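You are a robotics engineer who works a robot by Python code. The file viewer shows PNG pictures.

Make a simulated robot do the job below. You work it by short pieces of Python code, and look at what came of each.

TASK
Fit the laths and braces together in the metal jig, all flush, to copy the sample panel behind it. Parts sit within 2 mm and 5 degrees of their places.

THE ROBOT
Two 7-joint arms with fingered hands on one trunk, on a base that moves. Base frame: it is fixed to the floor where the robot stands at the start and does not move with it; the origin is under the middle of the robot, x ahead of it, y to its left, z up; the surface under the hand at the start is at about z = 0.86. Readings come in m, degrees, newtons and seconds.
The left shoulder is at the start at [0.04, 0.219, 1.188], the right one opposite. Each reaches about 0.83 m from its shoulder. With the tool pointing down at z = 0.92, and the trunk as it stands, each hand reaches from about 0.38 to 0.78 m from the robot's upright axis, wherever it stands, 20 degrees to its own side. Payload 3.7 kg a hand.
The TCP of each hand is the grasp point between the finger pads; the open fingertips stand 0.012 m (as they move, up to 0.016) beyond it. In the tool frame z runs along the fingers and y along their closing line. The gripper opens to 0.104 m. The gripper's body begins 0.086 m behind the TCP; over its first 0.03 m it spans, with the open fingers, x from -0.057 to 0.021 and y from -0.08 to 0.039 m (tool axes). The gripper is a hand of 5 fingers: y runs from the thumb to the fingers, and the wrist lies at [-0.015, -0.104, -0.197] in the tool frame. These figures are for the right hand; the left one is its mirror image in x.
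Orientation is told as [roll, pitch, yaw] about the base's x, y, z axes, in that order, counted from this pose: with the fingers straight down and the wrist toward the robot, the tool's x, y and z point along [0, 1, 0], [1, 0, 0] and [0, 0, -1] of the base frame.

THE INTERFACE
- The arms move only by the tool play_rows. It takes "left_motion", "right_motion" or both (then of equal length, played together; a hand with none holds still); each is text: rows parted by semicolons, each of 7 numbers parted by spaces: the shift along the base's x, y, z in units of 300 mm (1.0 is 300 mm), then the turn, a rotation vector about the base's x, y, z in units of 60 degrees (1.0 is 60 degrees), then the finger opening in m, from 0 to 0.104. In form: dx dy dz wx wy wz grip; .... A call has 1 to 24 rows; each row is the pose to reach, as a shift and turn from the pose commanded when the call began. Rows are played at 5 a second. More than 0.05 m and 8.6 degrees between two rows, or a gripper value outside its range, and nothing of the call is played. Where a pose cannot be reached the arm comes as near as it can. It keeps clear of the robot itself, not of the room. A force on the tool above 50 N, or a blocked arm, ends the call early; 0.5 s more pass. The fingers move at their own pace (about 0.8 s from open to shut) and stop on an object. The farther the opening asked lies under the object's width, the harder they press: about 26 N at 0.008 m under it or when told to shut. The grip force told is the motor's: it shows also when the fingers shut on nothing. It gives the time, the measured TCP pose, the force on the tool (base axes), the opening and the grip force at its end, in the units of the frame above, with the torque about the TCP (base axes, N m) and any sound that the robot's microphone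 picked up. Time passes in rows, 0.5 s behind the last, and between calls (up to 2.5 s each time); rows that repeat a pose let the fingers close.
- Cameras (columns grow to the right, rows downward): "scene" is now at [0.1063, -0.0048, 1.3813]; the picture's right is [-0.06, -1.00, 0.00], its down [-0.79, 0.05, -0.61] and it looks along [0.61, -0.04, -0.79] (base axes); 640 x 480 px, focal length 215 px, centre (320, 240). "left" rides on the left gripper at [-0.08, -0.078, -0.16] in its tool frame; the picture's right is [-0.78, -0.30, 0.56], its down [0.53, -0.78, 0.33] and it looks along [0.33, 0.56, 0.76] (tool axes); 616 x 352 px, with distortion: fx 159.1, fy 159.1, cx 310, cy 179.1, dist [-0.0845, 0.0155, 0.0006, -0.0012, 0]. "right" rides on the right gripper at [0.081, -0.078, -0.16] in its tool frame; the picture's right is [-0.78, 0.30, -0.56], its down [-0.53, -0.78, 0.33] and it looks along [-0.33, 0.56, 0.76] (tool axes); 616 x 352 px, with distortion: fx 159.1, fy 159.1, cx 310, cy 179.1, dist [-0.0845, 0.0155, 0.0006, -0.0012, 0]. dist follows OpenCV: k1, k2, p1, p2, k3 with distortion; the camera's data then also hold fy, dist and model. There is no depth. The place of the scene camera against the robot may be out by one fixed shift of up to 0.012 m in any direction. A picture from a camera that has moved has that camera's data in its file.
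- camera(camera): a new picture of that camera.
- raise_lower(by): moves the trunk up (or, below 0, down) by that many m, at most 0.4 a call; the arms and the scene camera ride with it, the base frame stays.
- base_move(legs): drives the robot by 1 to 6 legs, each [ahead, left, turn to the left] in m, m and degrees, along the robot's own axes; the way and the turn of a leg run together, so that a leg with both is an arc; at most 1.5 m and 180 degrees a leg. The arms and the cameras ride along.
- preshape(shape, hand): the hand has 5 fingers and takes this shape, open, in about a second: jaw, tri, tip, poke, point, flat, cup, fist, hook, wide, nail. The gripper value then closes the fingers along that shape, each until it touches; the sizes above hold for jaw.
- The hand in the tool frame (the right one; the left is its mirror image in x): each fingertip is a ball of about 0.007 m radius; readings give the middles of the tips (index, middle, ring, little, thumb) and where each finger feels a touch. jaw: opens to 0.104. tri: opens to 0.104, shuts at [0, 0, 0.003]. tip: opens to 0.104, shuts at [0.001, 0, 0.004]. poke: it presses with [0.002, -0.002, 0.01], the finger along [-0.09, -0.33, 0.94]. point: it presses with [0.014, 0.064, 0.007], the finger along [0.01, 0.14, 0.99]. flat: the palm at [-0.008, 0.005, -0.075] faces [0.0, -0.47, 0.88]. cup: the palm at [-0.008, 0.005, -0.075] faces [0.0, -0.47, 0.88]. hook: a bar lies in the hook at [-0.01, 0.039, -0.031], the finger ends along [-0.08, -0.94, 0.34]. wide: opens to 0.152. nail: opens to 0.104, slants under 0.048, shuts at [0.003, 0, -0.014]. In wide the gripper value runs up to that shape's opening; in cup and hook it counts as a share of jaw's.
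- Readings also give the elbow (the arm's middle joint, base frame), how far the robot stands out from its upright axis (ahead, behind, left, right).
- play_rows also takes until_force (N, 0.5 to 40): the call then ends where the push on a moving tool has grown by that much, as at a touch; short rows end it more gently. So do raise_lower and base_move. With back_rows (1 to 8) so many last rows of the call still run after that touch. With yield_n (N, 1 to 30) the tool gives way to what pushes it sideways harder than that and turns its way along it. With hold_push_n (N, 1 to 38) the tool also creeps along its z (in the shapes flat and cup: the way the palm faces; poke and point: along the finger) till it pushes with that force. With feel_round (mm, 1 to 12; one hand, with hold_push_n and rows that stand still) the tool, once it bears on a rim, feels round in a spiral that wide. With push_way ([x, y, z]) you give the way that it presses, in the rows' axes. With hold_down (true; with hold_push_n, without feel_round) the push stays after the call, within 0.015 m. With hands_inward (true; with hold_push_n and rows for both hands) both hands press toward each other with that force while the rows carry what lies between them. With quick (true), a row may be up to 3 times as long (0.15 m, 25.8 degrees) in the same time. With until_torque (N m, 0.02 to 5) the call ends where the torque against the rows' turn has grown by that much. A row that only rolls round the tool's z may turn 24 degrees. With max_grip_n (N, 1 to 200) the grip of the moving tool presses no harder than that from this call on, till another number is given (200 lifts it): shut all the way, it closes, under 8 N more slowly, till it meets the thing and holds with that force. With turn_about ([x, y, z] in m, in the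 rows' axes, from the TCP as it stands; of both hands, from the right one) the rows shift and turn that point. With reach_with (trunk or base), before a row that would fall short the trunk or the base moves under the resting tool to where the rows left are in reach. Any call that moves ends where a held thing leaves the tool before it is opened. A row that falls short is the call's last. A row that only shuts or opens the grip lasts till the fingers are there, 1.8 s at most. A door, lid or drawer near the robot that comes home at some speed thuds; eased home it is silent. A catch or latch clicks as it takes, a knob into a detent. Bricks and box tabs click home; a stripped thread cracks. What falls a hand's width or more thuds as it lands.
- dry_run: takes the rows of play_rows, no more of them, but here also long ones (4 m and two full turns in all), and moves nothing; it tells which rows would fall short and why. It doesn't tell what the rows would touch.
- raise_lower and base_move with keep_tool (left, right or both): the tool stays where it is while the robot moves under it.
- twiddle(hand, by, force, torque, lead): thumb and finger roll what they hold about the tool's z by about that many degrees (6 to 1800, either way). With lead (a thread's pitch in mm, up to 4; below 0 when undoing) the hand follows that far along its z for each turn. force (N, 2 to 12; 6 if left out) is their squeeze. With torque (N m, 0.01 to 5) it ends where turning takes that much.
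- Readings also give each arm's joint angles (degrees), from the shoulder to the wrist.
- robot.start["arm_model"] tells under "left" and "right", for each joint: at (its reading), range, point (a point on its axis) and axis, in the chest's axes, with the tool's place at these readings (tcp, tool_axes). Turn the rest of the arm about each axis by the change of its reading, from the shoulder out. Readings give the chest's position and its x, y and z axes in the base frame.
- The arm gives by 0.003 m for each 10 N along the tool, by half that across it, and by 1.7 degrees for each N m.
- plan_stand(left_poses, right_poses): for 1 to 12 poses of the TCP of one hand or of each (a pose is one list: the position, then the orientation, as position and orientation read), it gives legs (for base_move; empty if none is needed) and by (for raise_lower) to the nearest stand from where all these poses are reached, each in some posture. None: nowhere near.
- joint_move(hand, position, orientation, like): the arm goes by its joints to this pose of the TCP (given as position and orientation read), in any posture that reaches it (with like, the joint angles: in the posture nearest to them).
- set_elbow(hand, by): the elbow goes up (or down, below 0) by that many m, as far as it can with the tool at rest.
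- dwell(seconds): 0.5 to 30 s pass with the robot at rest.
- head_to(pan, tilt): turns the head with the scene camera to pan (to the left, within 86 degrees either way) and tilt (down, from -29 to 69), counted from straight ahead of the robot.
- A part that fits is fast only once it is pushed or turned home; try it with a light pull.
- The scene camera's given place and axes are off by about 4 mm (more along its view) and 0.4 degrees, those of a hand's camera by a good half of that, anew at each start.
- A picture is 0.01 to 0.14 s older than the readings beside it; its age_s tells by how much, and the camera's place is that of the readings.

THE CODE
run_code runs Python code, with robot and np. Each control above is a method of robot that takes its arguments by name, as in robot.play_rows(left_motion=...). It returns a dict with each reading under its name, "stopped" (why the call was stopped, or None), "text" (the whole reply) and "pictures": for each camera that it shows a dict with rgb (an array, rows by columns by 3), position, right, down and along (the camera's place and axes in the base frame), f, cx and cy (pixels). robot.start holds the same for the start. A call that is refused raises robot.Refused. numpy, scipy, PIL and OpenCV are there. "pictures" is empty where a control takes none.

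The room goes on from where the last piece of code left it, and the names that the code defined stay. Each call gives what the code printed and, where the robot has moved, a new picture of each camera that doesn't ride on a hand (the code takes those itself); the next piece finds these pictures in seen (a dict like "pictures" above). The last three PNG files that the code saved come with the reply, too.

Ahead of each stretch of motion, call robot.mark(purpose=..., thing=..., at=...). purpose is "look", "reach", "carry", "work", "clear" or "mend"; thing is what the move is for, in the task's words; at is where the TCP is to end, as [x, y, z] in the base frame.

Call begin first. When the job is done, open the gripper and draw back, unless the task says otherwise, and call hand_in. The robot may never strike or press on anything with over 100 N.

Request:
begin()

```text
The code runs in /workdir/runs/start0.
time_s: 0.0
left_position: [0.46, 0.1796, 1.1219]
left_orientation: [-0.2, 0.0, -0.1]
left_wrist_force: [0.7, 0.2, 0.7]
left_ft_torque: [0.01, 0.02, 0.0]
left_width: 0.1036
left_finger_force: 0.0
left_shape: jaw
left_fingertips: [[-0.0053, 0.058, 0.0032], [0.0109, 0.0591, 0.0032], [0.0279, 0.0595, 0.0007], [0.043, 0.0567, -0.0187], [0.0004, -0.0589, 0.0022]]
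left_joint angles: [89.1, 48.6, -61.1, 120.1, 68.3, -100.5, 63.2]
left_elbow: [0.261, 0.4438, 1.1899]
right_position: [0.4628, -0.1779, 1.1728]
right_orientation: [0.0, 0.1, 0.0]
right_wrist_force: [-0.8, -0.5, 0.4]
right_ft_torque: [0.02, 0.0, 0.0]
right_width: 0.1036
right_finger_force: 0.1
right_shape: jaw
right_fingertips: [[0.0058, 0.0585, 0.0028], [-0.0118, 0.0584, 0.0034], [-0.0285, 0.0589, 0.0004], [-0.0433, 0.0577, -0.0193], [0.0004, -0.0585, 0.0017]]
right_joint angles: [89.8, 42.3, -51.4, 114.0, -111.1, 110.2, -121.3]
right_elbow: [0.2837, -0.4207, 1.1999]
trunk travel left (down, up): [-0.425, 0.046]
robot x, y, heading: [-0.0005, -0.0048, 0.2]
stands out: [0.54, 0.326, 0.519, 0.497]
chest position: [0.0024, 0.0002, 1.1872]
chest axes: [[1.0, 0.0, -0.0023], [0.0, 1.0, -0.0001], [0.0023, 0.0001, 1.0]]
head pan, tilt: [-3.4, 52.0]
at 0 s; pictures: scene
```

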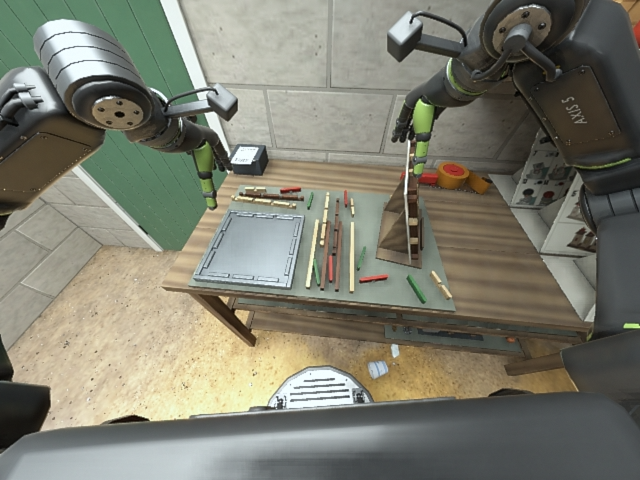

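```python
from PIL import Image
import cv2, os
print(robot.start.keys())
print(robot.start['arm_model'])
def save(rgb,name,scale=1,crop=None):
    im=Image.fromarray(np.asarray(rgb).astype(np.uint8))
    if crop: im=im.crop(crop)
    if scale!=1: im=im.resize((int(im.width*scale),int(im.height*scale)),Image.LANCZOS)
    im.save(name)
s=robot.camera(camera='scene'); l=robot.camera(camera='left'); r=robot.camera(camera='right')
print(s['text']); print(l['text']); print(r['text'])
S0=s['pictures']['scene']; L0=l['pictures']['left']; R0=r['pictures']['right']
print({k:v for k,v in S0.items() if k!='rgb'})
print({k:v for k,v in L0.items() if k!='rgb'})
save(S0['rgb'],'s.png',4,(170,130,480,330))
save(L0['rgb'],'l.png',2); save(R0['rgb'],'r.png',2)
```

```text
dict_keys(['stopped', 'text', 'time_s', 'left_position', 'left_orientation', 'left_wrist_force', 'left_ft_torque', 'left_width', 'left_finger_force', 'left_shape', 'left_fingertips', 'left_joint angles', 'left_elbow', 'right_position', 'right_orientation', 'right_wrist_force', 'right_ft_torque', 'right_width', 'right_finger_force', 'right_shape', 'right_fingertips', 'right_joint angles', 'right_elbow', 'trunk travel left (down, up)', 'robot x, y, heading', 'stands out', 'chest position', 'chest axes', 'head pan, tilt', 'pictures', 'arm_model'])
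{'left': {'at': [89.06, 48.57, -61.12, 120.15, 68.34, -100.46, 63.24], 'range': [[-66.0, 170.0], [-23.0, 147.0], [-147.0, 147.0], [2.0, 144.0], [-164.0, 164.0], [-115.0, 115.0], [-172.0, 172.0]], 'point': [[0.0372, 0.1505, 0.0007], [0.0372, 0.219, 0.0007], [0.1002, 0.2904, -0.0002], [0.2604, 0.4453, 0.0072], [0.3011, 0.3702, 0.0507], [0.3491, 0.1954, 0.1331], [0.3824, 0.1953, 0.0893]], 'axis': [[0.0, -1.0, -0.0001], [0.0141, -0.0001, 0.9999], [-0.6617, -0.7497, 0.0092], [0.3498, -0.3196, -0.8806], [-0.2412, 0.8776, -0.4143], [-0.7122, -0.45, -0.5387], [-0.6045, 0.003, 0.7966]], 'slides': [False, False, False, False, False, False, False], 'tcp': [0.4542, 0.1798, -0.0637], 'tool_axes': [[0.002, 1.0, -0.0023], [1.0, -0.002, 0.0033], [0.0033, -0.0023, -1.0]]}, 'right': {'at': [89.78, 42.26, -51.43, 114.02, -111.06, 110.17, -121.29], 'range': [[-66.0, 170.0], [-23.0, 147.0], [-147.0, 147.0], [2.0, 144.0], [-164.0, 164.0], [-115.0, 115.0], [-172.0, 172.0]], 'point': [[0.0372, -0.1507, 0.0007], [0.0372, -0.2192, 0.0007], [0.1077, -0.2832, 0.0006], [0.2825, -0.421, 0.0128], [0.3172, -0.3534, 0.0712], [0.353, -0.1936, 0.1845], [0.3862, -0.1936, 0.1407]], 'axis': [[0.0, -1.0, -0.0001], [-0.0014, 0.0001, -1.0], [0.7402, -0.6724, -0.0011], [-0.4181, -0.4615, 0.7824], [0.1797, 0.8022, 0.5693], [-0.6806, 0.5192, -0.5168], [0.6047, 0.0, -0.7964]], 'slides': [False, False, False, False, False, False, False], 'tcp': [0.4581, -0.1787, -0.0124], 'tool_axes': [[0.0, 1.0, -0.0001], [1.0, 0.0, 0.0036], [0.0036, -0.0001, -1.0]]}}
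taken
taken
taken
{'position': array([ 0.1063, -0.0048,  1.3813]), 'right': array([-5.910e-02, -9.983e-01,  2.000e-04]), 'down': array([-0.7886,  0.0465, -0.6132]), 'along': array([ 0.6121, -0.0364, -0.79  ]), 'f': 214.7, 'cx': 320.0, 'cy': 240.0, 'age_s': 0.098}
{'position': array([0.381 , 0.1004, 1.2818]), 'right': array([-0.2981, -0.7768, -0.5548]), 'down': array([-0.7758,  0.5357, -0.3332]), 'along': array([ 0.556 ,  0.3311, -0.7624]), 'f': 159.1, 'cx': 310.0, 'cy': 179.1, 'fy': 159.1, 'dist': array([-0.0845,  0.0155,  0.0006, -0.0012,  0.    ]), 'model': 'radial', 'age_s': 0.093}
at 0 s; pictures: s.png, l.png, r.png
```

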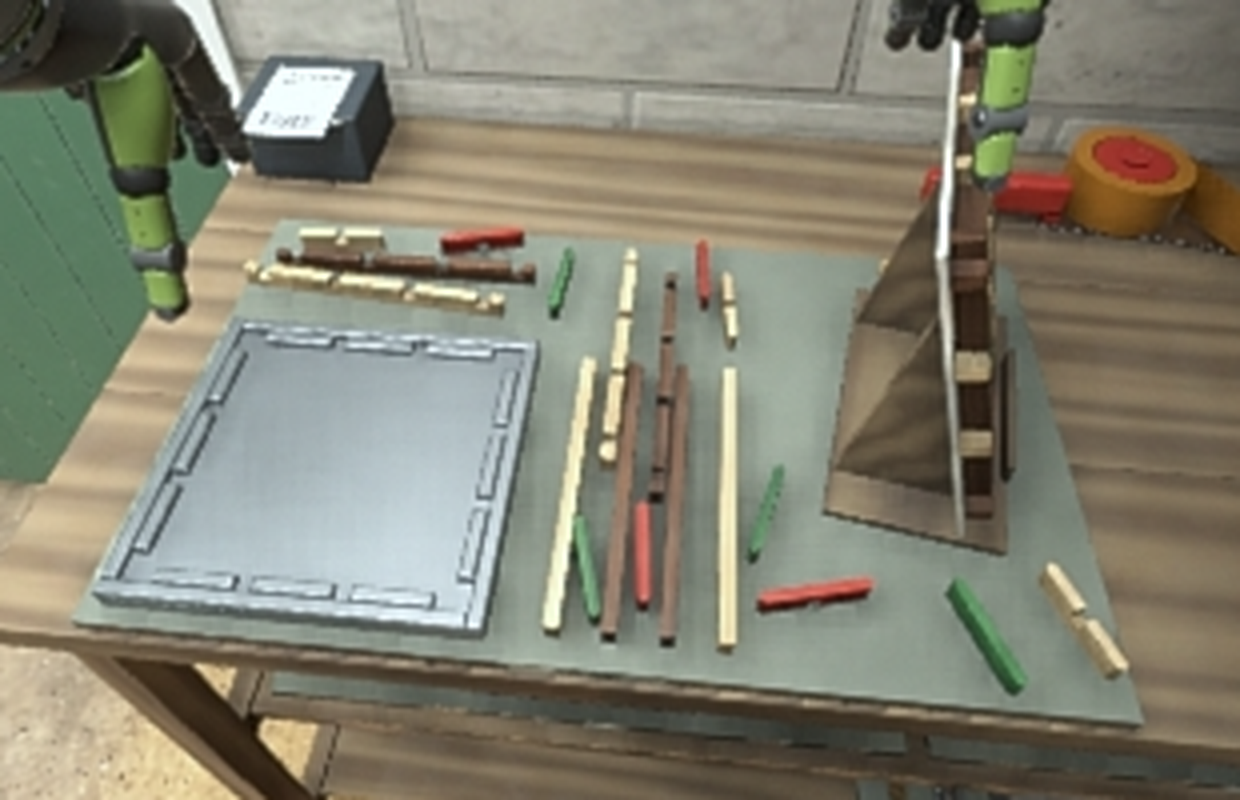

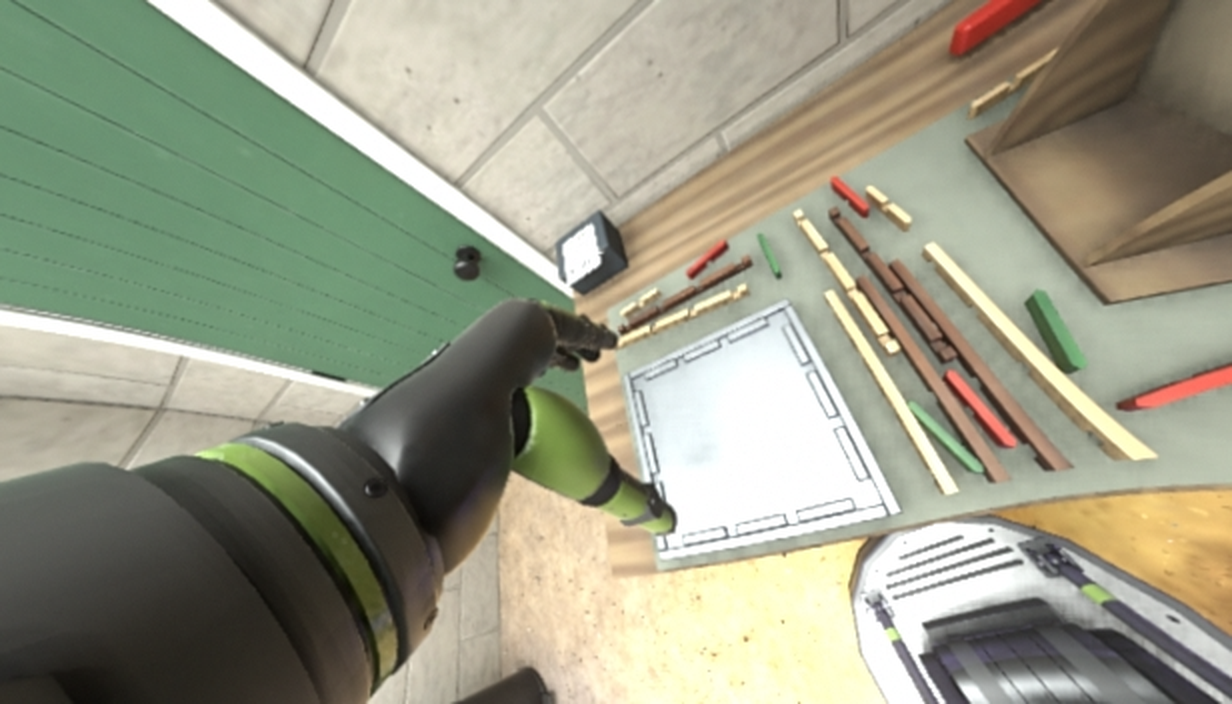

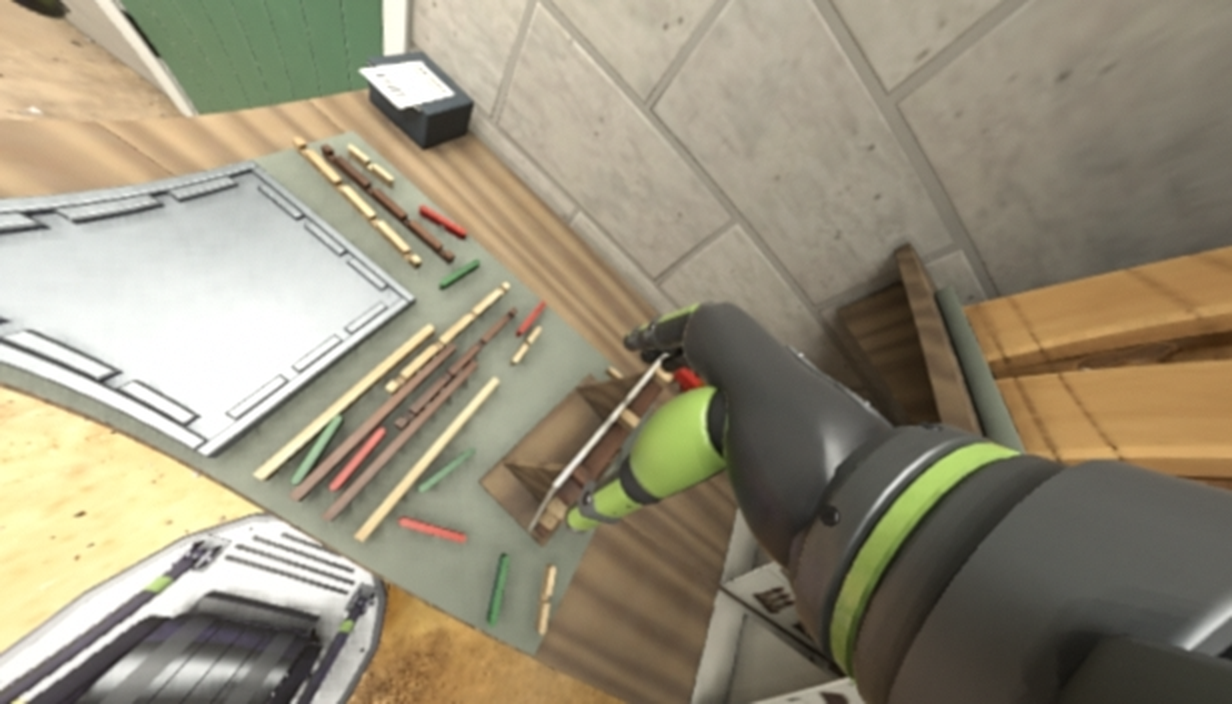

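```python
def proj(P,c):
    P=np.asarray(P,float); d=P-c['position']
    x=d@c['right']; y=d@c['down']; z=d@c['along']
    z=np.where(z<1e-4,np.nan,z)
    x=x/z; y=y/z
    if 'dist' in c and c['dist'] is not None:
        k1,k2,p1,p2,k3=c['dist']; r2=x*x+y*y
        rad=1+k1*r2+k2*r2*r2+k3*r2**3
        x,y=x*rad+2*p1*x*y+p2*(r2+2*x*x), y*rad+p1*(r2+2*y*y)+2*p2*x*y
    return np.stack([c['cx']+c['f']*x, c['cy']+c.get('fy',c['f'])*y],-1)
def ray(uv,c):
    uv=np.asarray(uv,float)
    x=(uv[...,0]-c['cx'])/c['f']; y=(uv[...,1]-c['cy'])/c.get('fy',c['f'])
    if 'dist' in c and c['dist'] is not None:
        k1,k2,p1,p2,k3=c['dist']; x0,y0=x.copy(),y.copy()
        for i in range(60):
            r2=x*x+y*y; rad=1+k1*r2+k2*r2*r2+k3*r2**3
            x=(x0-(2*p1*x*y+p2*(r2+2*x*x)))/rad; y=(y0-(p1*(r2+2*y*y)+2*p2*x*y))/rad
    d=x[...,None]*c['right']+y[...,None]*c['down']+c['along']
    return d/np.linalg.norm(d,axis=-1,keepdims=True)
def onz(uv,c,z):
    d=ray(uv,c); t=(z-c['position'][2])/d[...,2]
    return c['position']+t[...,None]*d
def rect(c,z,x0,x1,y0,y1,res=0.0005,grid=0.05,name=None):
    # image: up=+x, right=-y
    xs=np.arange(x1,x0,-res); ys=np.arange(y1,y0,-res)
    X,Y=np.meshgrid(xs,ys,indexing='ij')
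    uv=proj(np.stack([X,Y,np.full_like(X,z)],-1),c); uv=np.nan_to_num(uv,nan=-10)
    im=cv2.remap(np.asarray(c['rgb']).astype(np.uint8),uv[...,0].astype(np.float32),uv[...,1].astype(np.float32),cv2.INTER_CUBIC)
    im=np.ascontiguousarray(im)
    if grid:
        for x in np.arange(np.ceil(x0/grid)*grid,x1,grid):
            v=int(round((x1-x)/res)); cv2.line(im,(0,v),(10,v),(255,255,0),1); cv2.putText(im,'%.3f'%x,(12,v+4),0,0.4,(255,255,0),1)
            for y in np.arange(np.ceil(y0/grid)*grid,y1,grid):
                u=int(round((y1-y)/res)); cv2.drawMarker(im,(u,v),(0,255,255),0,5,1)
        for y in np.arange(np.ceil(y0/grid)*grid,y1,grid):
            u=int(round((y1-y)/res)); cv2.line(im,(u,0),(u,10),(255,255,0),1); cv2.putText(im,'%.3f'%y,(u-18,22),0,0.4,(255,255,0),1)
    if name: Image.fromarray(im).save(name)
    return im
for c,n in ((S0,'s.png'),(L0,'l.png'),(R0,'r.png')):
    rect(c,0.865,0.33,0.85,-0.42,0.42,res=0.0006,name=n)
```

```text
at 0 s; pictures: s.png, l.png, r.png
```

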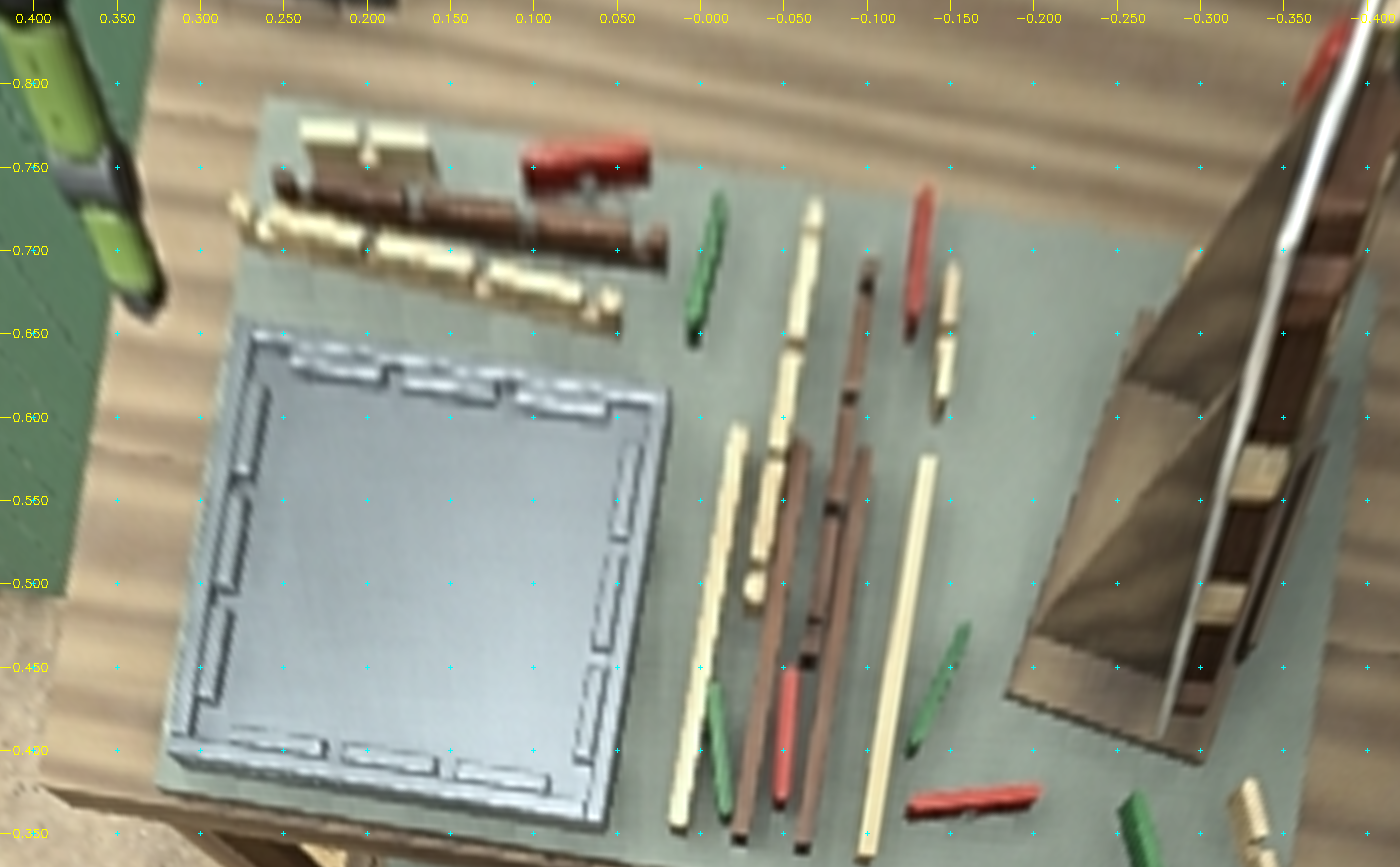

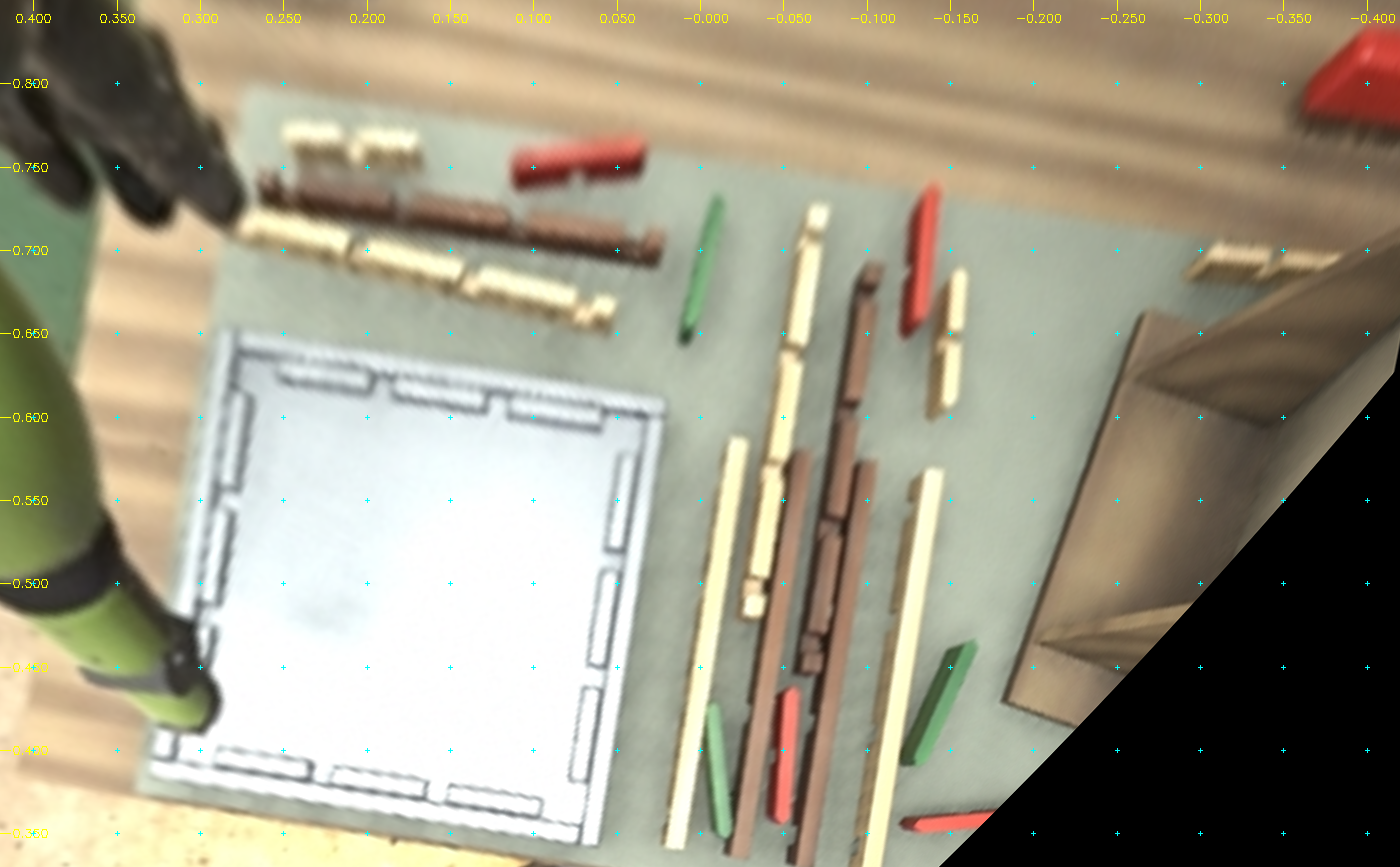

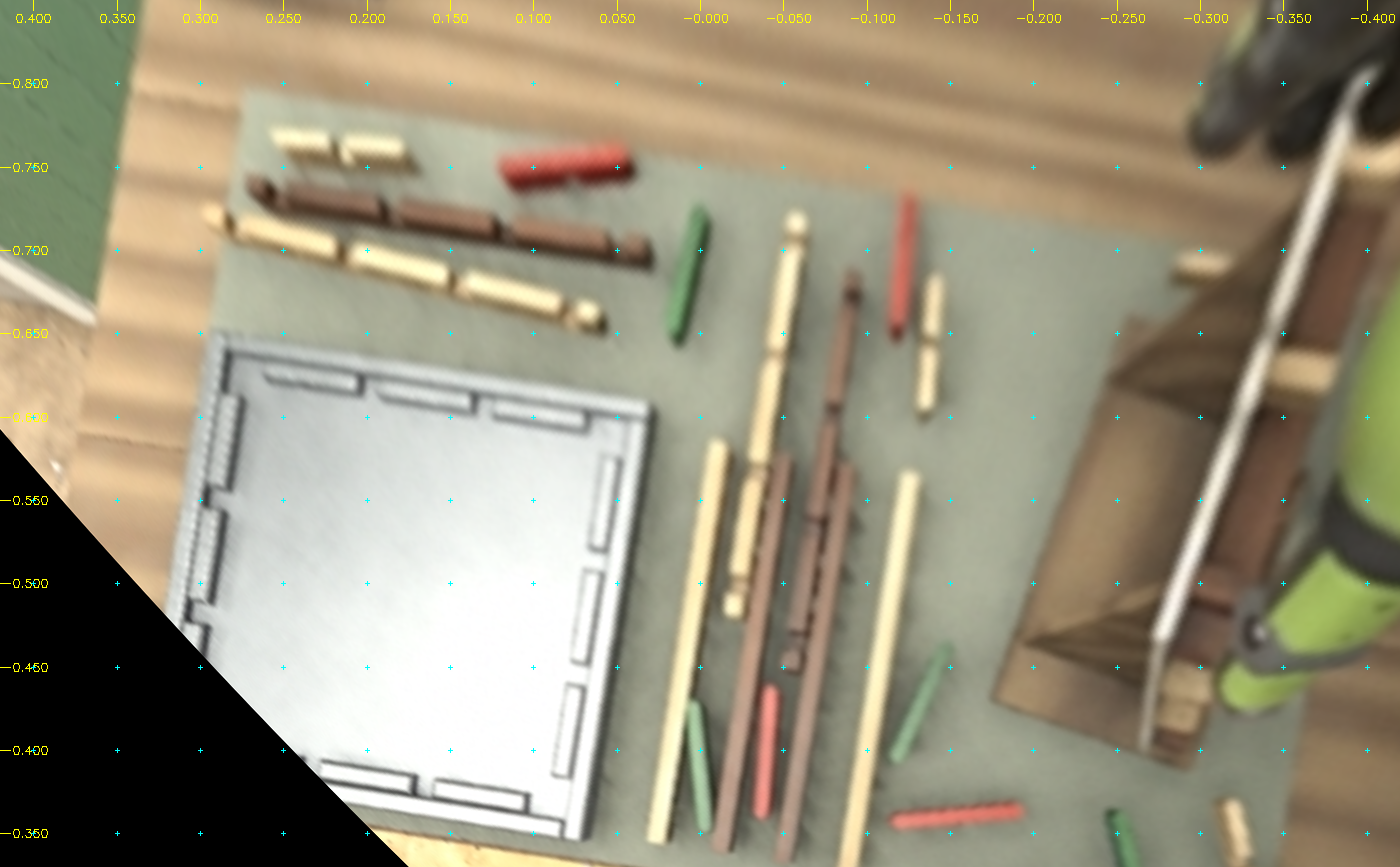

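```python
import time
rect(S0,0.865,0.2,1.0,-1.0,0.45,res=0.0011,grid=0.1,name='s.png')
save(S0['rgb'],'s2.png',2.2)
save(S0['rgb'],'s3.png',7,(360,110,480,280))
```

```text
at 0 s; pictures: s.png, s2.png, s3.png
```

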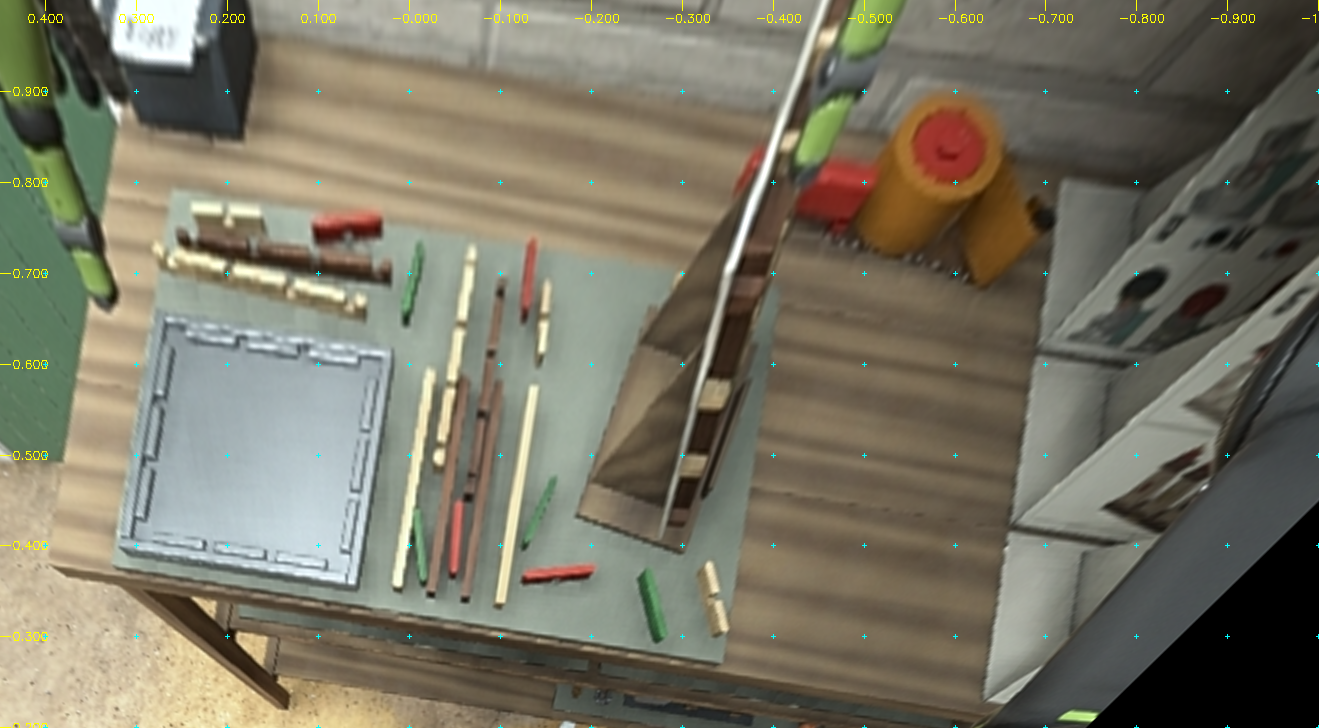

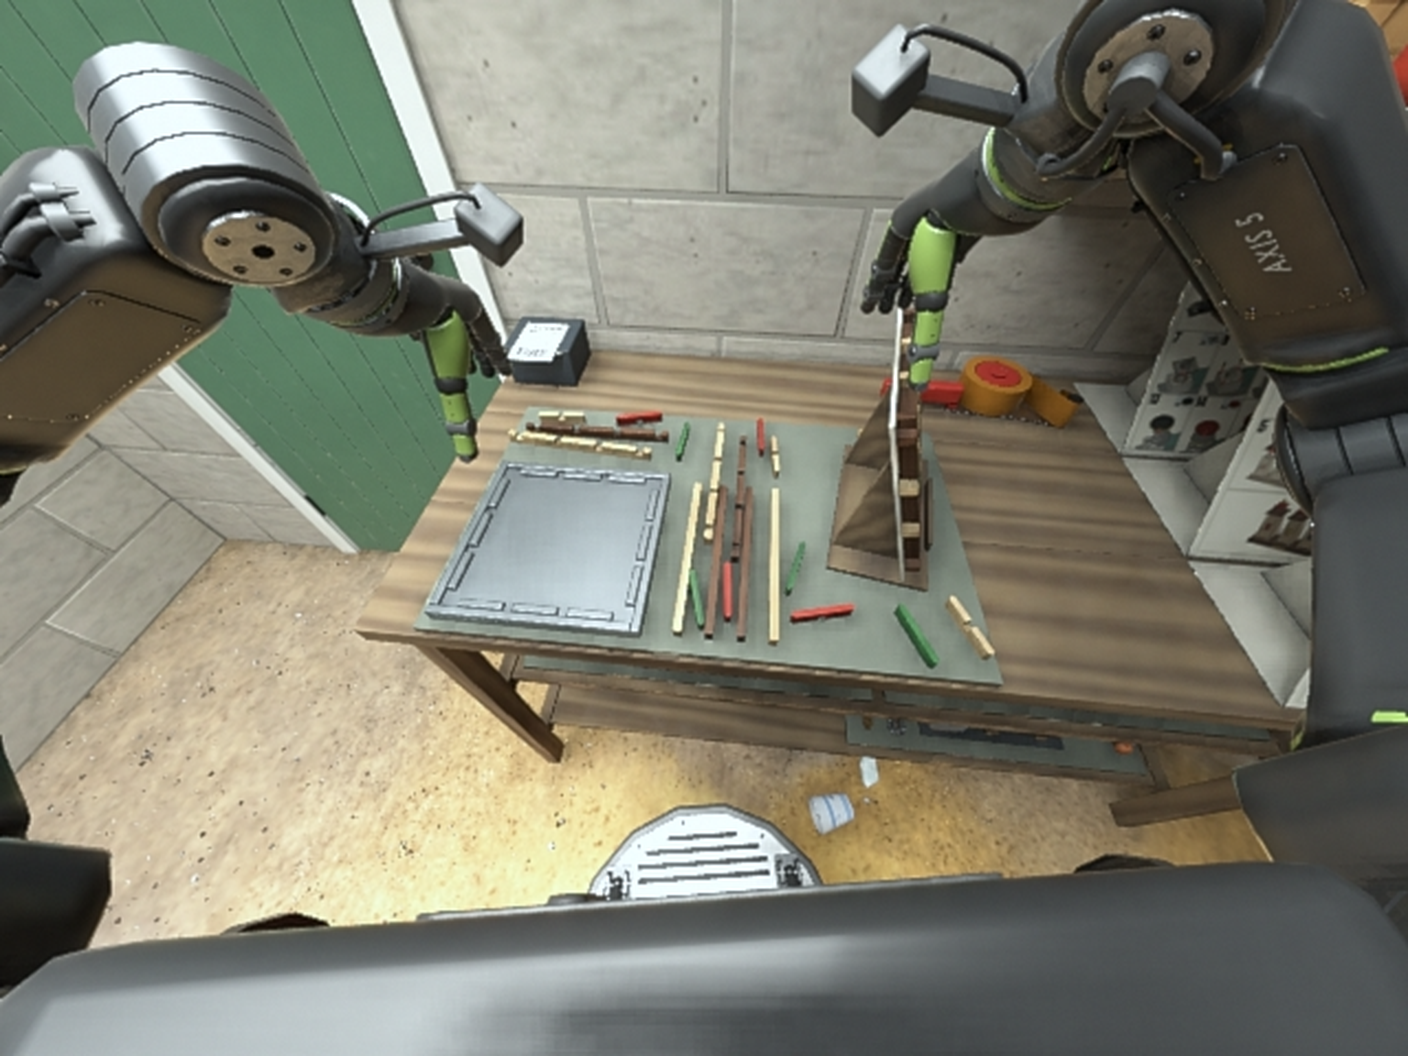

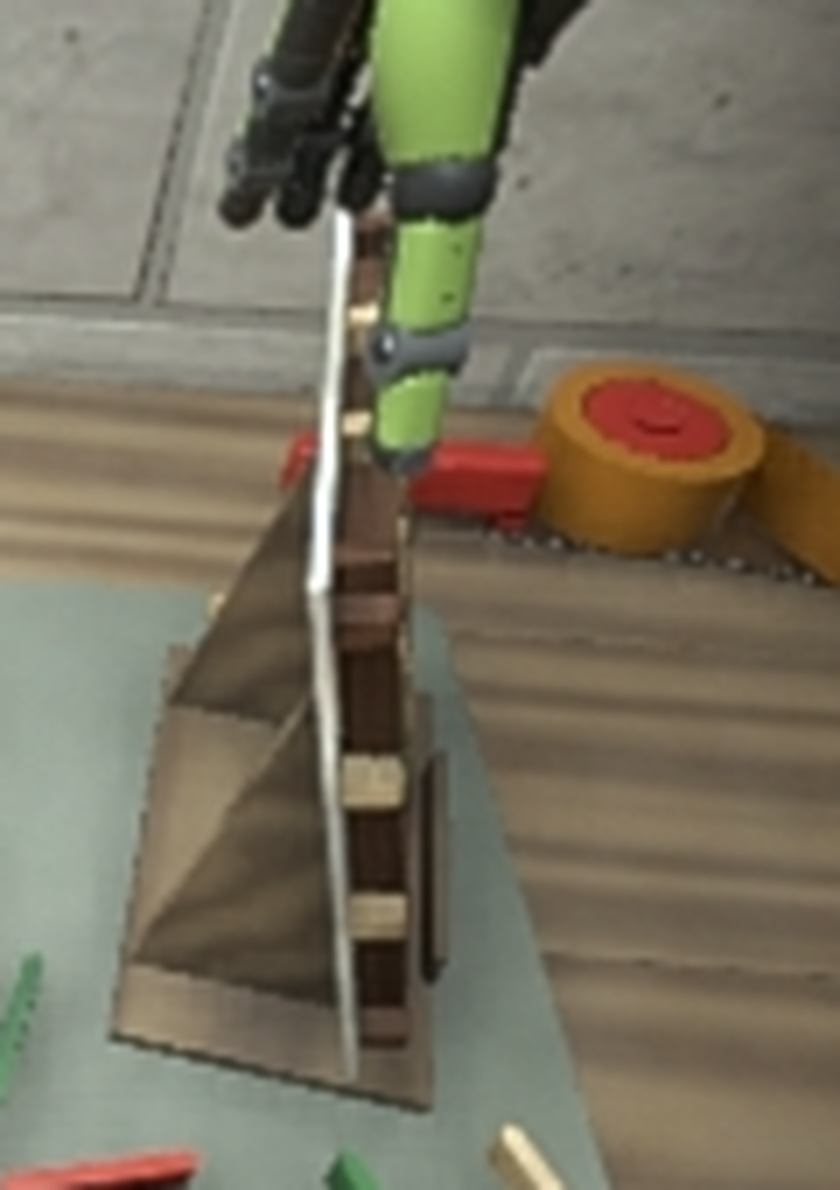

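```python
from scipy.spatial.transform import Rotation as Rot, Slerp
def tri(obs):
    A=np.zeros((3,3)); b=np.zeros(3)
    for uv,c in obs:
        d=ray(np.array(uv,float),c); M=np.eye(3)-np.outer(d,d); A+=M; b+=M@c['position']
    P=np.linalg.solve(A,b)
    return P,[np.round(proj(P,c)-uv,1) for uv,c in obs]
print(tri([((405.7,194.3),S0),(proj([0.47,-0.277,0.865],R0),R0)]))
print(tri([((409.3,140),S0),(proj([0.81,-0.405,0.865],R0),R0)]))
print(tri([((410.2,264),S0),(proj([0.402,-0.267,0.865],R0),R0)]))
R_BASE=np.array([[0,1,0],[1,0,0],[0,0,-1.]]).T
def Rof(o): return Rot.from_euler('xyz',o,degrees=True).as_matrix()@R_BASE
def oof(R): return Rot.from_matrix(R@R_BASE.T).as_euler('xyz',degrees=True)
CAMT={'right':dict(p=np.array([0.081,-0.078,-0.16]),r=np.array([-0.78,0.30,-0.56]),d=np.array([-0.53,-0.78,0.33]),a=np.array([-0.33,0.56,0.76]))}
st=robot.start
for h,c in (('left',L0),('right',R0)):
    R=Rof(st[h+'_orientation']); p=np.array(st[h+'_position'])
    CAMT[h]=dict(p=R.T@(c['position']-p),r=R.T@c['right'],d=R.T@c['down'],a=R.T@c['along'])
    print(h,CAMT[h])
def camat(h,p,o):
    R=Rof(o); T=CAMT[h]; c=dict(L0); c.pop('rgb')
    c.update(position=np.array(p)+R@T['p'],right=R@T['r'],down=R@T['d'],along=R@T['a']); return c
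corn=np.array([[0.41,-0.29,0.875],[0.635,-0.37,0.875],[0.44,-0.21,1.10],[0.665,-0.29,1.10]])
for p,o in (([0.50,-0.47,1.10],[0,0,70]),([0.52,-0.47,1.05],[0,0,80]),([0.52,-0.47,1.08],[20,0,70]),([0.55,-0.42,1.12],[0,0,90])):
    c=camat('right',p,o); print(p,o,c['position'].round(3),proj(corn,c).round(0).tolist())
```

```text
(array([ 0.42589353, -0.18913938,  1.10247468]), [array([-1.8,  0.2]), array([1.8, 1.4])])
(array([ 0.55728136, -0.225432  ,  1.1424702 ]), [array([-1.4,  0.3]), array([1.3, 0.9])])
(array([ 0.40074985, -0.26670073,  0.87535388]), [array([-1.3, -0. ]), array([1. , 0.8])])
left {'p': array([-0.07989543, -0.07886165, -0.15962209]), 'r': array([-0.77537775, -0.29674377,  0.55750997]), 'd': array([ 0.53550499, -0.77673379,  0.33133276]), 'a': array([0.33472915, 0.55542127, 0.76123621])}
right {'p': array([ 0.0802    , -0.07827669, -0.15846362]), 'r': array([-0.7764    ,  0.29542845, -0.55691647]), 'd': array([-0.5347    , -0.77621867,  0.33375526]), 'a': array([-0.3337    ,  0.55692822,  0.76052914])}
[0.5, -0.47, 1.1] [0, 0, 70] [ 0.398 -0.516  1.258] [[230.0, 149.0], [305.0, 196.0], [282.0, 57.0], [371.0, 139.0]]
[0.52, -0.47, 1.05] [0, 0, 80] [ 0.427 -0.533  1.208] [[241.0, 135.0], [313.0, 199.0], [310.0, 37.0], [397.0, 139.0]]
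[0.52, -0.47, 1.08] [20, 0, 70] [ 0.473 -0.536  1.256] [[248.0, 168.0], [329.0, 202.0], [265.0, 69.0], [380.0, 120.0]]
[0.55, -0.42, 1.12] [0, 0, 90] [ 0.47  -0.498  1.278] [[229.0, 156.0], [289.0, 224.0], [290.0, 82.0], [366.0, 180.0]]
at 0 s; pictures: none, as the robot has not moved
```

```python
LAST=dict(robot.start)
CMD={h:(np.array(LAST[h+'_position']),Rof(LAST[h+'_orientation'])) for h in ('left','right')}
GRIP={'left':0.104,'right':0.104}
LOG=[]
def upd(r):
    for k,v in r.items():
        if k not in('pictures','text'): LAST[k]=v
    LOG.append({k:v for k,v in r.items() if k!='pictures'})
    return r
def meas(h): return np.array(LAST[h+'_position']),Rof(LAST[h+'_orientation'])
def show(r,h):
    print('t',r.get('time_s'),'stop',r.get('stopped'),h,r[h+'_position'],r[h+'_orientation'],'F',r[h+'_wrist_force'],'T',r[h+'_ft_torque'],'w',r[h+'_width'],'gf',r[h+'_finger_force'],'q',r[h+'_joint angles'], {k:v for k,v in r.items() if 'sound' in k or 'touch' in k or 'mean' in k})
def asR(o): 
    o=np.asarray(o,float); return o if o.shape==(3,3) else Rof(o)
def path(p0,R0_,g0,wps,step=0.04,astep=7.0,blend=0.03,n=None,ease=True):
    # wps: list of (p,R or rpy,g); rounded corners; returns list of (p,R,g)
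    K=[(np.array(p0,float),R0_,g0)]+[(np.array(p,float),asR(o),g) for p,o,g in wps]
    def lerp(a,b,t):
        return (a[0]+(b[0]-a[0])*t, Rot.from_rotvec(Rot.from_matrix(b[1]@a[1].T).as_rotvec()*t).as_matrix()@a[1], a[2]+(b[2]-a[2])*t)
    D=[K[0]]; cur=K[0]
    for i in range(1,len(K)):
        if i<len(K)-1:
            l0=np.linalg.norm(K[i][0]-K[i-1][0]); l1=np.linalg.norm(K[i+1][0]-K[i][0])
            b=blend[i-1] if isinstance(blend,(list,tuple)) else blend
            a=lerp(K[i],K[i-1],min(0.5,b/max(l0,1e-6))); c=lerp(K[i],K[i+1],min(0.5,b/max(l1,1e-6)))
            D+=[lerp(cur,a,t) for t in np.linspace(0,1,30)[1:]]
            D+=[lerp(lerp(a,K[i],t),lerp(K[i],c,t),t) for t in np.linspace(0,1,20)[1:]]
            cur=c
        else: D+=[lerp(cur,K[i],t) for t in np.linspace(0,1,30)[1:]]
    cost=[0]
    for a,b in zip(D[:-1],D[1:]):
        cost.append(cost[-1]+max(np.linalg.norm(b[0]-a[0])/step,np.degrees(Rot.from_matrix(b[1]@a[1].T).magnitude())/astep,1e-7))
    cost=np.array(cost); T=cost[-1]
    if n is None: n=max(1,int(np.ceil(T+(1.0 if ease and T>1 else 0))))
    w=np.ones(n)
    if ease and n>=3: w[0]=0.55; w[-1]=0.45
    s=np.cumsum(w)/w.sum()*T
    out=[]
    for x in s:
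        j=min(max(np.searchsorted(cost,x),1),len(D)-1); t=np.clip((x-cost[j-1])/(cost[j]-cost[j-1]),0,1)
        out.append(lerp(D[j-1],D[j],t))
    out[-1]=K[-1]
    return out
def rows(p0,R0_,seq):
    return '; '.join(' '.join('%.5f'%v for v in list((p-p0)/0.3)+list(Rot.from_matrix(R@R0_.T).as_rotvec(degrees=True)/60)+[min(max(g,0),0.104)]) for p,R,g in seq)
def play(seqs,**kw):
    # seqs: {hand: seq}
    n=max(len(s) for s in seqs.values())
    seqs={h:list(s)+[s[-1]]*(n-len(s)) for h,s in seqs.items()}
    nch=int(np.ceil(n/24)); sz=int(np.ceil(n/nch))
    for i in range(0,n,sz):
        a={h+'_motion':rows(*CMD[h],s[i:i+sz]) for h,s in seqs.items()}
        r=upd(robot.play_rows(**a,**kw))
        for h,s in seqs.items():
            e=s[i:i+sz][-1]; GRIP[h]=e[2]
            CMD[h]=(e[0].copy(),e[1].copy())
            if r['stopped'] or 'hold_push_n' in kw or 'yield_n' in kw: CMD[h]=meas(h)
        if r['stopped']: break
    for h in seqs: show(r,h)
    return r
def plan(h,wps,**kw): return path(*CMD[h],GRIP[h],wps,**kw)
def dry(h,seq):
    if len(seq)>24: seq=[seq[int(round(i))] for i in np.linspace(0,len(seq)-1,24)]
    return robot.dry_run(**{h+'_motion':rows(*CMD[h],seq)})['text']
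PICS=[]
def pic(c):
    r=robot.camera(camera=c); p=r['pictures'][c]; p=dict(p); p['name']=c
    if c!='scene': p['tcp']=meas(c); p['cmd']=CMD[c]
    PICS.append(p); return p
for c,n in((S0,'scene'),(L0,'left'),(R0,'right')):
    c['name']=n
    if n!='scene': c['tcp']=meas(n); c['cmd']=CMD[n]
    PICS.append(c)
c=camat('right',[0.50,-0.44,1.08],[0,0,55]); print(c['position'],proj(corn,c).round(0).tolist())
seq=plan('right',[([0.47,-0.36,1.185],[0,0,25],0.104),([0.50,-0.44,1.08],[0,0,55],0.104)],blend=0.06)
print(len(seq)); print(dry('right',seq))
```

```text
[ 0.38940634 -0.45811968  1.23846362] [[208.0, 162.0], [302.0, 192.0], [246.0, 41.0], [365.0, 122.0]]
10
right hand would fall short: row 5, 6, 7, 8, 9, 10 (row 5: joint 7 at its end (1 is at the shoulder); short by 0.008 m and 2.0 degrees; another posture of the arm reaches the last pose; with reach_with the robot looks for a place from which the rows are in reach)
right fingertips at the last pose, as now bent (base frame): [[0.528, -0.39, 1.078], [0.542, -0.399, 1.077], [0.556, -0.408, 1.081], [0.567, -0.419, 1.1], [0.466, -0.489, 1.079]]
at 0 s; pictures: scene
```

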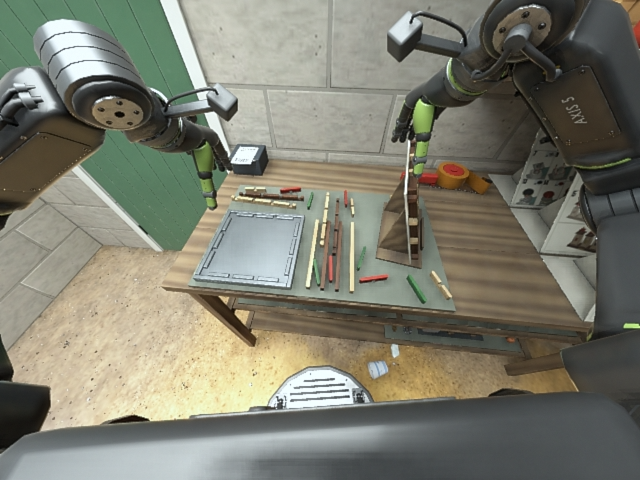

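```python
from scipy.optimize import least_squares
AM=robot.start['arm_model']
def chest():
    return np.array(LAST['chest position']),np.array(LAST['chest axes']).T
def _rod(a,t):
    K=np.array([[0,-a[2],a[1]],[a[2],0,-a[0]],[-a[1],a[0],0]]); return np.eye(3)+np.sin(t)*K+(1-np.cos(t))*K@K
for h in AM:
    m=AM[h]; m['A']=np.array(m['axis']); m['A']/=np.linalg.norm(m['A'],axis=1,keepdims=True); m['P']=np.array(m['point']); m['lo']=np.array(m['range'])[:,0]; m['hi']=np.array(m['range'])[:,1]
    U,_,V=np.linalg.svd(np.array(m['tool_axes']).T); m['R']=U@V
def fk(h,q,ch=None,full=False):
    m=AM[h]; cp,cR=ch if ch is not None else chest()
    R=cR.copy(); t=cp.copy(); pts=[]; axs=[]
    for i in range(7):
        pts.append(R@m['P'][i]+t); axs.append(R@m['A'][i])
        Ri=_rod(m['A'][i],np.radians(q[i]-m['at'][i])); t=t+R@(m['P'][i]-Ri@m['P'][i]); R=R@Ri
    p=R@np.array(m['tcp'])+t; Rt=R@m['R']
    return (p,Rt,np.array(pts),np.array(axs)) if full else (p,Rt)
def ik(h,p,R,q0,ch=None,it=60,margin=2,center=0.0):
    m=AM[h]; q=np.array(q0,float); lo=m['lo']+margin; hi=m['hi']-margin; q=np.clip(q,lo,hi)
    for k in range(it):
        pp,RR,pts,axs=fk(h,q,ch,True)
        e=np.r_[p-pp,0.25*Rot.from_matrix(R@RR.T).as_rotvec()]
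        if np.linalg.norm(e)<2e-4 and (center==0 or k>15): break
        J=np.r_[np.cross(axs,pp-pts).T,0.25*axs.T]
        free=np.ones(7,bool)
        for _ in range(3):
            Jf=J*free
            Ji=Jf.T@np.linalg.inv(Jf@Jf.T+1e-4*np.eye(6)); dq=Ji@e
            if center and k<15:
                u=(q-(lo+hi)/2)/((hi-lo)/2); dq+=(np.eye(7)*free-Ji@Jf)@(-center*u**5)
            bad=((q>=hi-1e-6)&(dq>0))|((q<=lo+1e-6)&(dq<0))
            if not (bad&free).any(): break
            free&=~bad
        dq=np.degrees(dq); dq*=min(1,15/max(abs(dq).max(),1e-9)); q=np.clip(q+dq,lo,hi)
    pp,RR=fk(h,q,ch); return q,np.linalg.norm(np.r_[p-pp,0.25*Rot.from_matrix(R@RR.T).as_rotvec()])
for h in AM: print(fk(h,LAST[h+'_joint angles'],full=True)[2].round(3))
def yawrange(h,p,q0,ch=None,tilt=[0,0]):
    p=np.array(p); q,e=ik(h,p,Rof([0,0,0]),q0,ch,center=0.3); out=[]
    if e>1e-3: return None
    for sg in(-1,1):
        qq=q.copy(); y=0
        while abs(y)<200:
            q2,e=ik(h,p,Rof([0,0,y+sg*5]),qq,ch,center=0.2)
            if e>1e-3: break
            y+=sg*5; qq=q2
        out.append(y)
    return out,q.round()
qL=LAST['left_joint angles']; qR=LAST['right_joint angles']; qR2=np.array(qR)+[0,0,0,0,180,0,180]; qR2[5]*=-1
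for p in ([0.5,0.17,0.88],[0.42,0.23,0.88],[0.58,0.1,0.88],[0.72,0.15,0.88],[0.6,-0.06,0.88],[0.45,-0.1,0.88],[0.68,-0.14,0.88],[0.34,-0.3,0.88],[0.5,-0.44,1.08]):
    print(p,'L',yawrange('left',p,qL),'R',yawrange('right',p,qR),'R2',yawrange('right',p,qR2))
```

```text
[[0.04  0.151 1.188]
 [0.04  0.219 1.188]
 [0.103 0.291 1.187]
 [0.263 0.446 1.194]
 [0.304 0.371 1.237]
 [0.352 0.196 1.32 ]
 [0.385 0.196 1.276]]
[[ 0.04  -0.15   1.188]
 [ 0.04  -0.219  1.188]
 [ 0.11  -0.283  1.188]
 [ 0.285 -0.421  1.199]
 [ 0.32  -0.353  1.258]
 [ 0.356 -0.194  1.371]
 [ 0.389 -0.194  1.327]]
[0.5, 0.17, 0.88] L ([-200, 130], array([ 63.,  47., -78., 112.,  36., -74.,  68.])) R ([-20, 60], array([  85.,  -14., -106.,   68., -128.,   74.,  -86.])) R2 ([-20, 115], array([ 72., -13., -89.,  68.,  35., -83.,  84.]))
[0.42, 0.23, 0.88] L ([-200, 100], array([ 55.,  65., -75., 129.,  34., -71.,  71.])) R None R2 None
[0.58, 0.1, 0.88] L ([-115, 105], array([ 68.,  29., -79.,  90.,  38., -72.,  64.])) R ([-35, 50], array([  84.,   -5., -104.,   62., -127.,   65.,  -99.])) R2 ([-35, 90], array([ 71.,  -4., -83.,  62.,  35., -75.,  71.]))
[0.72, 0.15, 0.88] L ([-30, 35], array([ 73.,  12., -72.,  39.,  51., -53.,  31.])) R None R2 None
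[0.6, -0.06, 0.88] L ([-90, 45], array([ 72.,   1., -83.,  64.,  37., -72.,  68.])) R ([-85, 40], array([  82.,   21.,  -99.,   81., -132.,   62., -106.])) R2 ([-85, 100], array([ 67.,  20., -76.,  81.,  36., -73.,  62.]))
[0.45, -0.1, 0.88] L ([-160, 70], array([ 74.,   2., -94.,  94.,  37., -90.,  95.])) R ([-200, 60], array([  77.,   38.,  -98.,  120., -144.,   79.,  -90.])) R2 ([-105, 200], array([ 63.,  38., -82., 120.,  31., -86.,  80.]))
[0.68, -0.14, 0.88] L None R ([-60, 20], array([  81.,   21.,  -96.,   59., -121.,   51., -129.])) R2 ([-60, 60], array([ 69.,  20., -69.,  59.,  43., -61.,  41.]))
[0.34, -0.3, 0.88] L None R ([-10, 100], array([  38.,   88.,  -67.,  141., -151.,   57., -108.])) R2 ([-10, 200], array([ 37.,  88., -66., 141.,  29., -57.,  72.]))
[0.5, -0.44, 1.08] L None R ([-145, 5], array([  79.,   77.,  -61.,   97., -102.,   74., -162.])) R2 ([-145, 105], array([ 73.,  76., -52.,  97.,  77., -76.,  18.]))
at 0 s; pictures: none, as the robot has not moved
```

```python
corn=np.array([[0.395,-0.285,0.88],[0.625,-0.365,0.88],[0.42,-0.21,1.105],[0.65,-0.29,1.105]])
nrm=np.array([-0.31,-0.885,0.34]); cen=corn.mean(0)
res=[]
for x in (0.46,0.5,0.54):
  for y in (-0.44,-0.48,-0.52):
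    for z in (1.02,1.07,1.12):
      for o in ([0,0,0],[0,0,15],[15,0,15],[0,0,30],[15,0,0],[30,0,0],[0,-15,15],[0,-15,30],[15,-15,15]):
        c=camat('right',[x,y,z],o); uv=proj(corn,c)
        if np.isnan(uv).any() or uv[:,0].min()<25 or uv[:,1].min()<12 or uv[:,0].max()>305: continue
        q,e=ik('right',np.array([x,y,z]),Rof(o),qR,center=0.2,margin=6)
        if e>1e-3: continue
        pts=fk('right',q,full=True)[2]
        d=c['position']-cen; 
        area=cv2.contourArea(uv[[0,1,3,2]].astype(np.float32))
        res.append((area,[x,y,z],o,round(d@nrm/np.linalg.norm(d),2),pts[3].round(2),pts[5].round(2),uv.round().tolist()))
res.sort(key=lambda a:-a[0])
for a in res[:25]: print(a)
```

```text
(22463.060968091013, [0.46, -0.44, 1.07], [15, 0, 0], np.float64(0.75), array([ 0.07, -0.54,  1.18]), array([ 0.36, -0.51,  1.26]), [[193.0, 234.0], [279.0, 165.0], [39.0, 116.0], [268.0, 62.0]])
(17342.01126990805, [0.5, -0.44, 1.12], [15, 0, 0], np.float64(0.7), array([ 0.13, -0.52,  1.18]), array([ 0.4 , -0.51,  1.31]), [[188.0, 256.0], [270.0, 185.0], [49.0, 185.0], [254.0, 99.0]])
(13767.143918475223, [0.46, -0.44, 1.12], [15, 0, 0], np.float64(0.71), array([ 0.09, -0.53,  1.18]), array([ 0.36, -0.51,  1.31]), [[200.0, 238.0], [276.0, 174.0], [99.0, 155.0], [264.0, 89.0]])
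(11115.0638739547, [0.46, -0.44, 1.12], [30, 0, 0], np.float64(0.78), array([ 0.1 , -0.53,  1.14]), array([ 0.36, -0.55,  1.28]), [[230.0, 251.0], [294.0, 185.0], [140.0, 184.0], [266.0, 108.0]])
at 0 s; pictures: none, as the robot has not moved
```

```python
print(tri([((575,236),S0),((388,300),R0)]))
save(R0['rgb'],'r.png',4,(330,100,616,352))
save(S0['rgb'],'s.png',4,(440,0,640,350))
for uv in [(452,122),(500,175),(478,145),(487,153),(490,185),(610,155),(610,175)]:
    print(uv,ray(np.array(uv,float),R0).round(2))
```

```text
(array([ 0.42668346, -0.71172751,  0.93859842]), [array([ 2.9, -1.3]), array([-1.8, -0.5])])
(452, 122) [ 0.79 -0.61 -0.06]
(500, 175) [ 0.58 -0.81 -0.  ]
(478, 145) [ 0.7  -0.72 -0.02]
(487, 153) [ 0.66 -0.75 -0.01]
(490, 185) [ 0.56 -0.83 -0.05]
(610, 155) [ 0.56 -0.8   0.19]
(610, 175) [ 0.52 -0.84  0.17]
at 0 s; pictures: r.png, s.png
```

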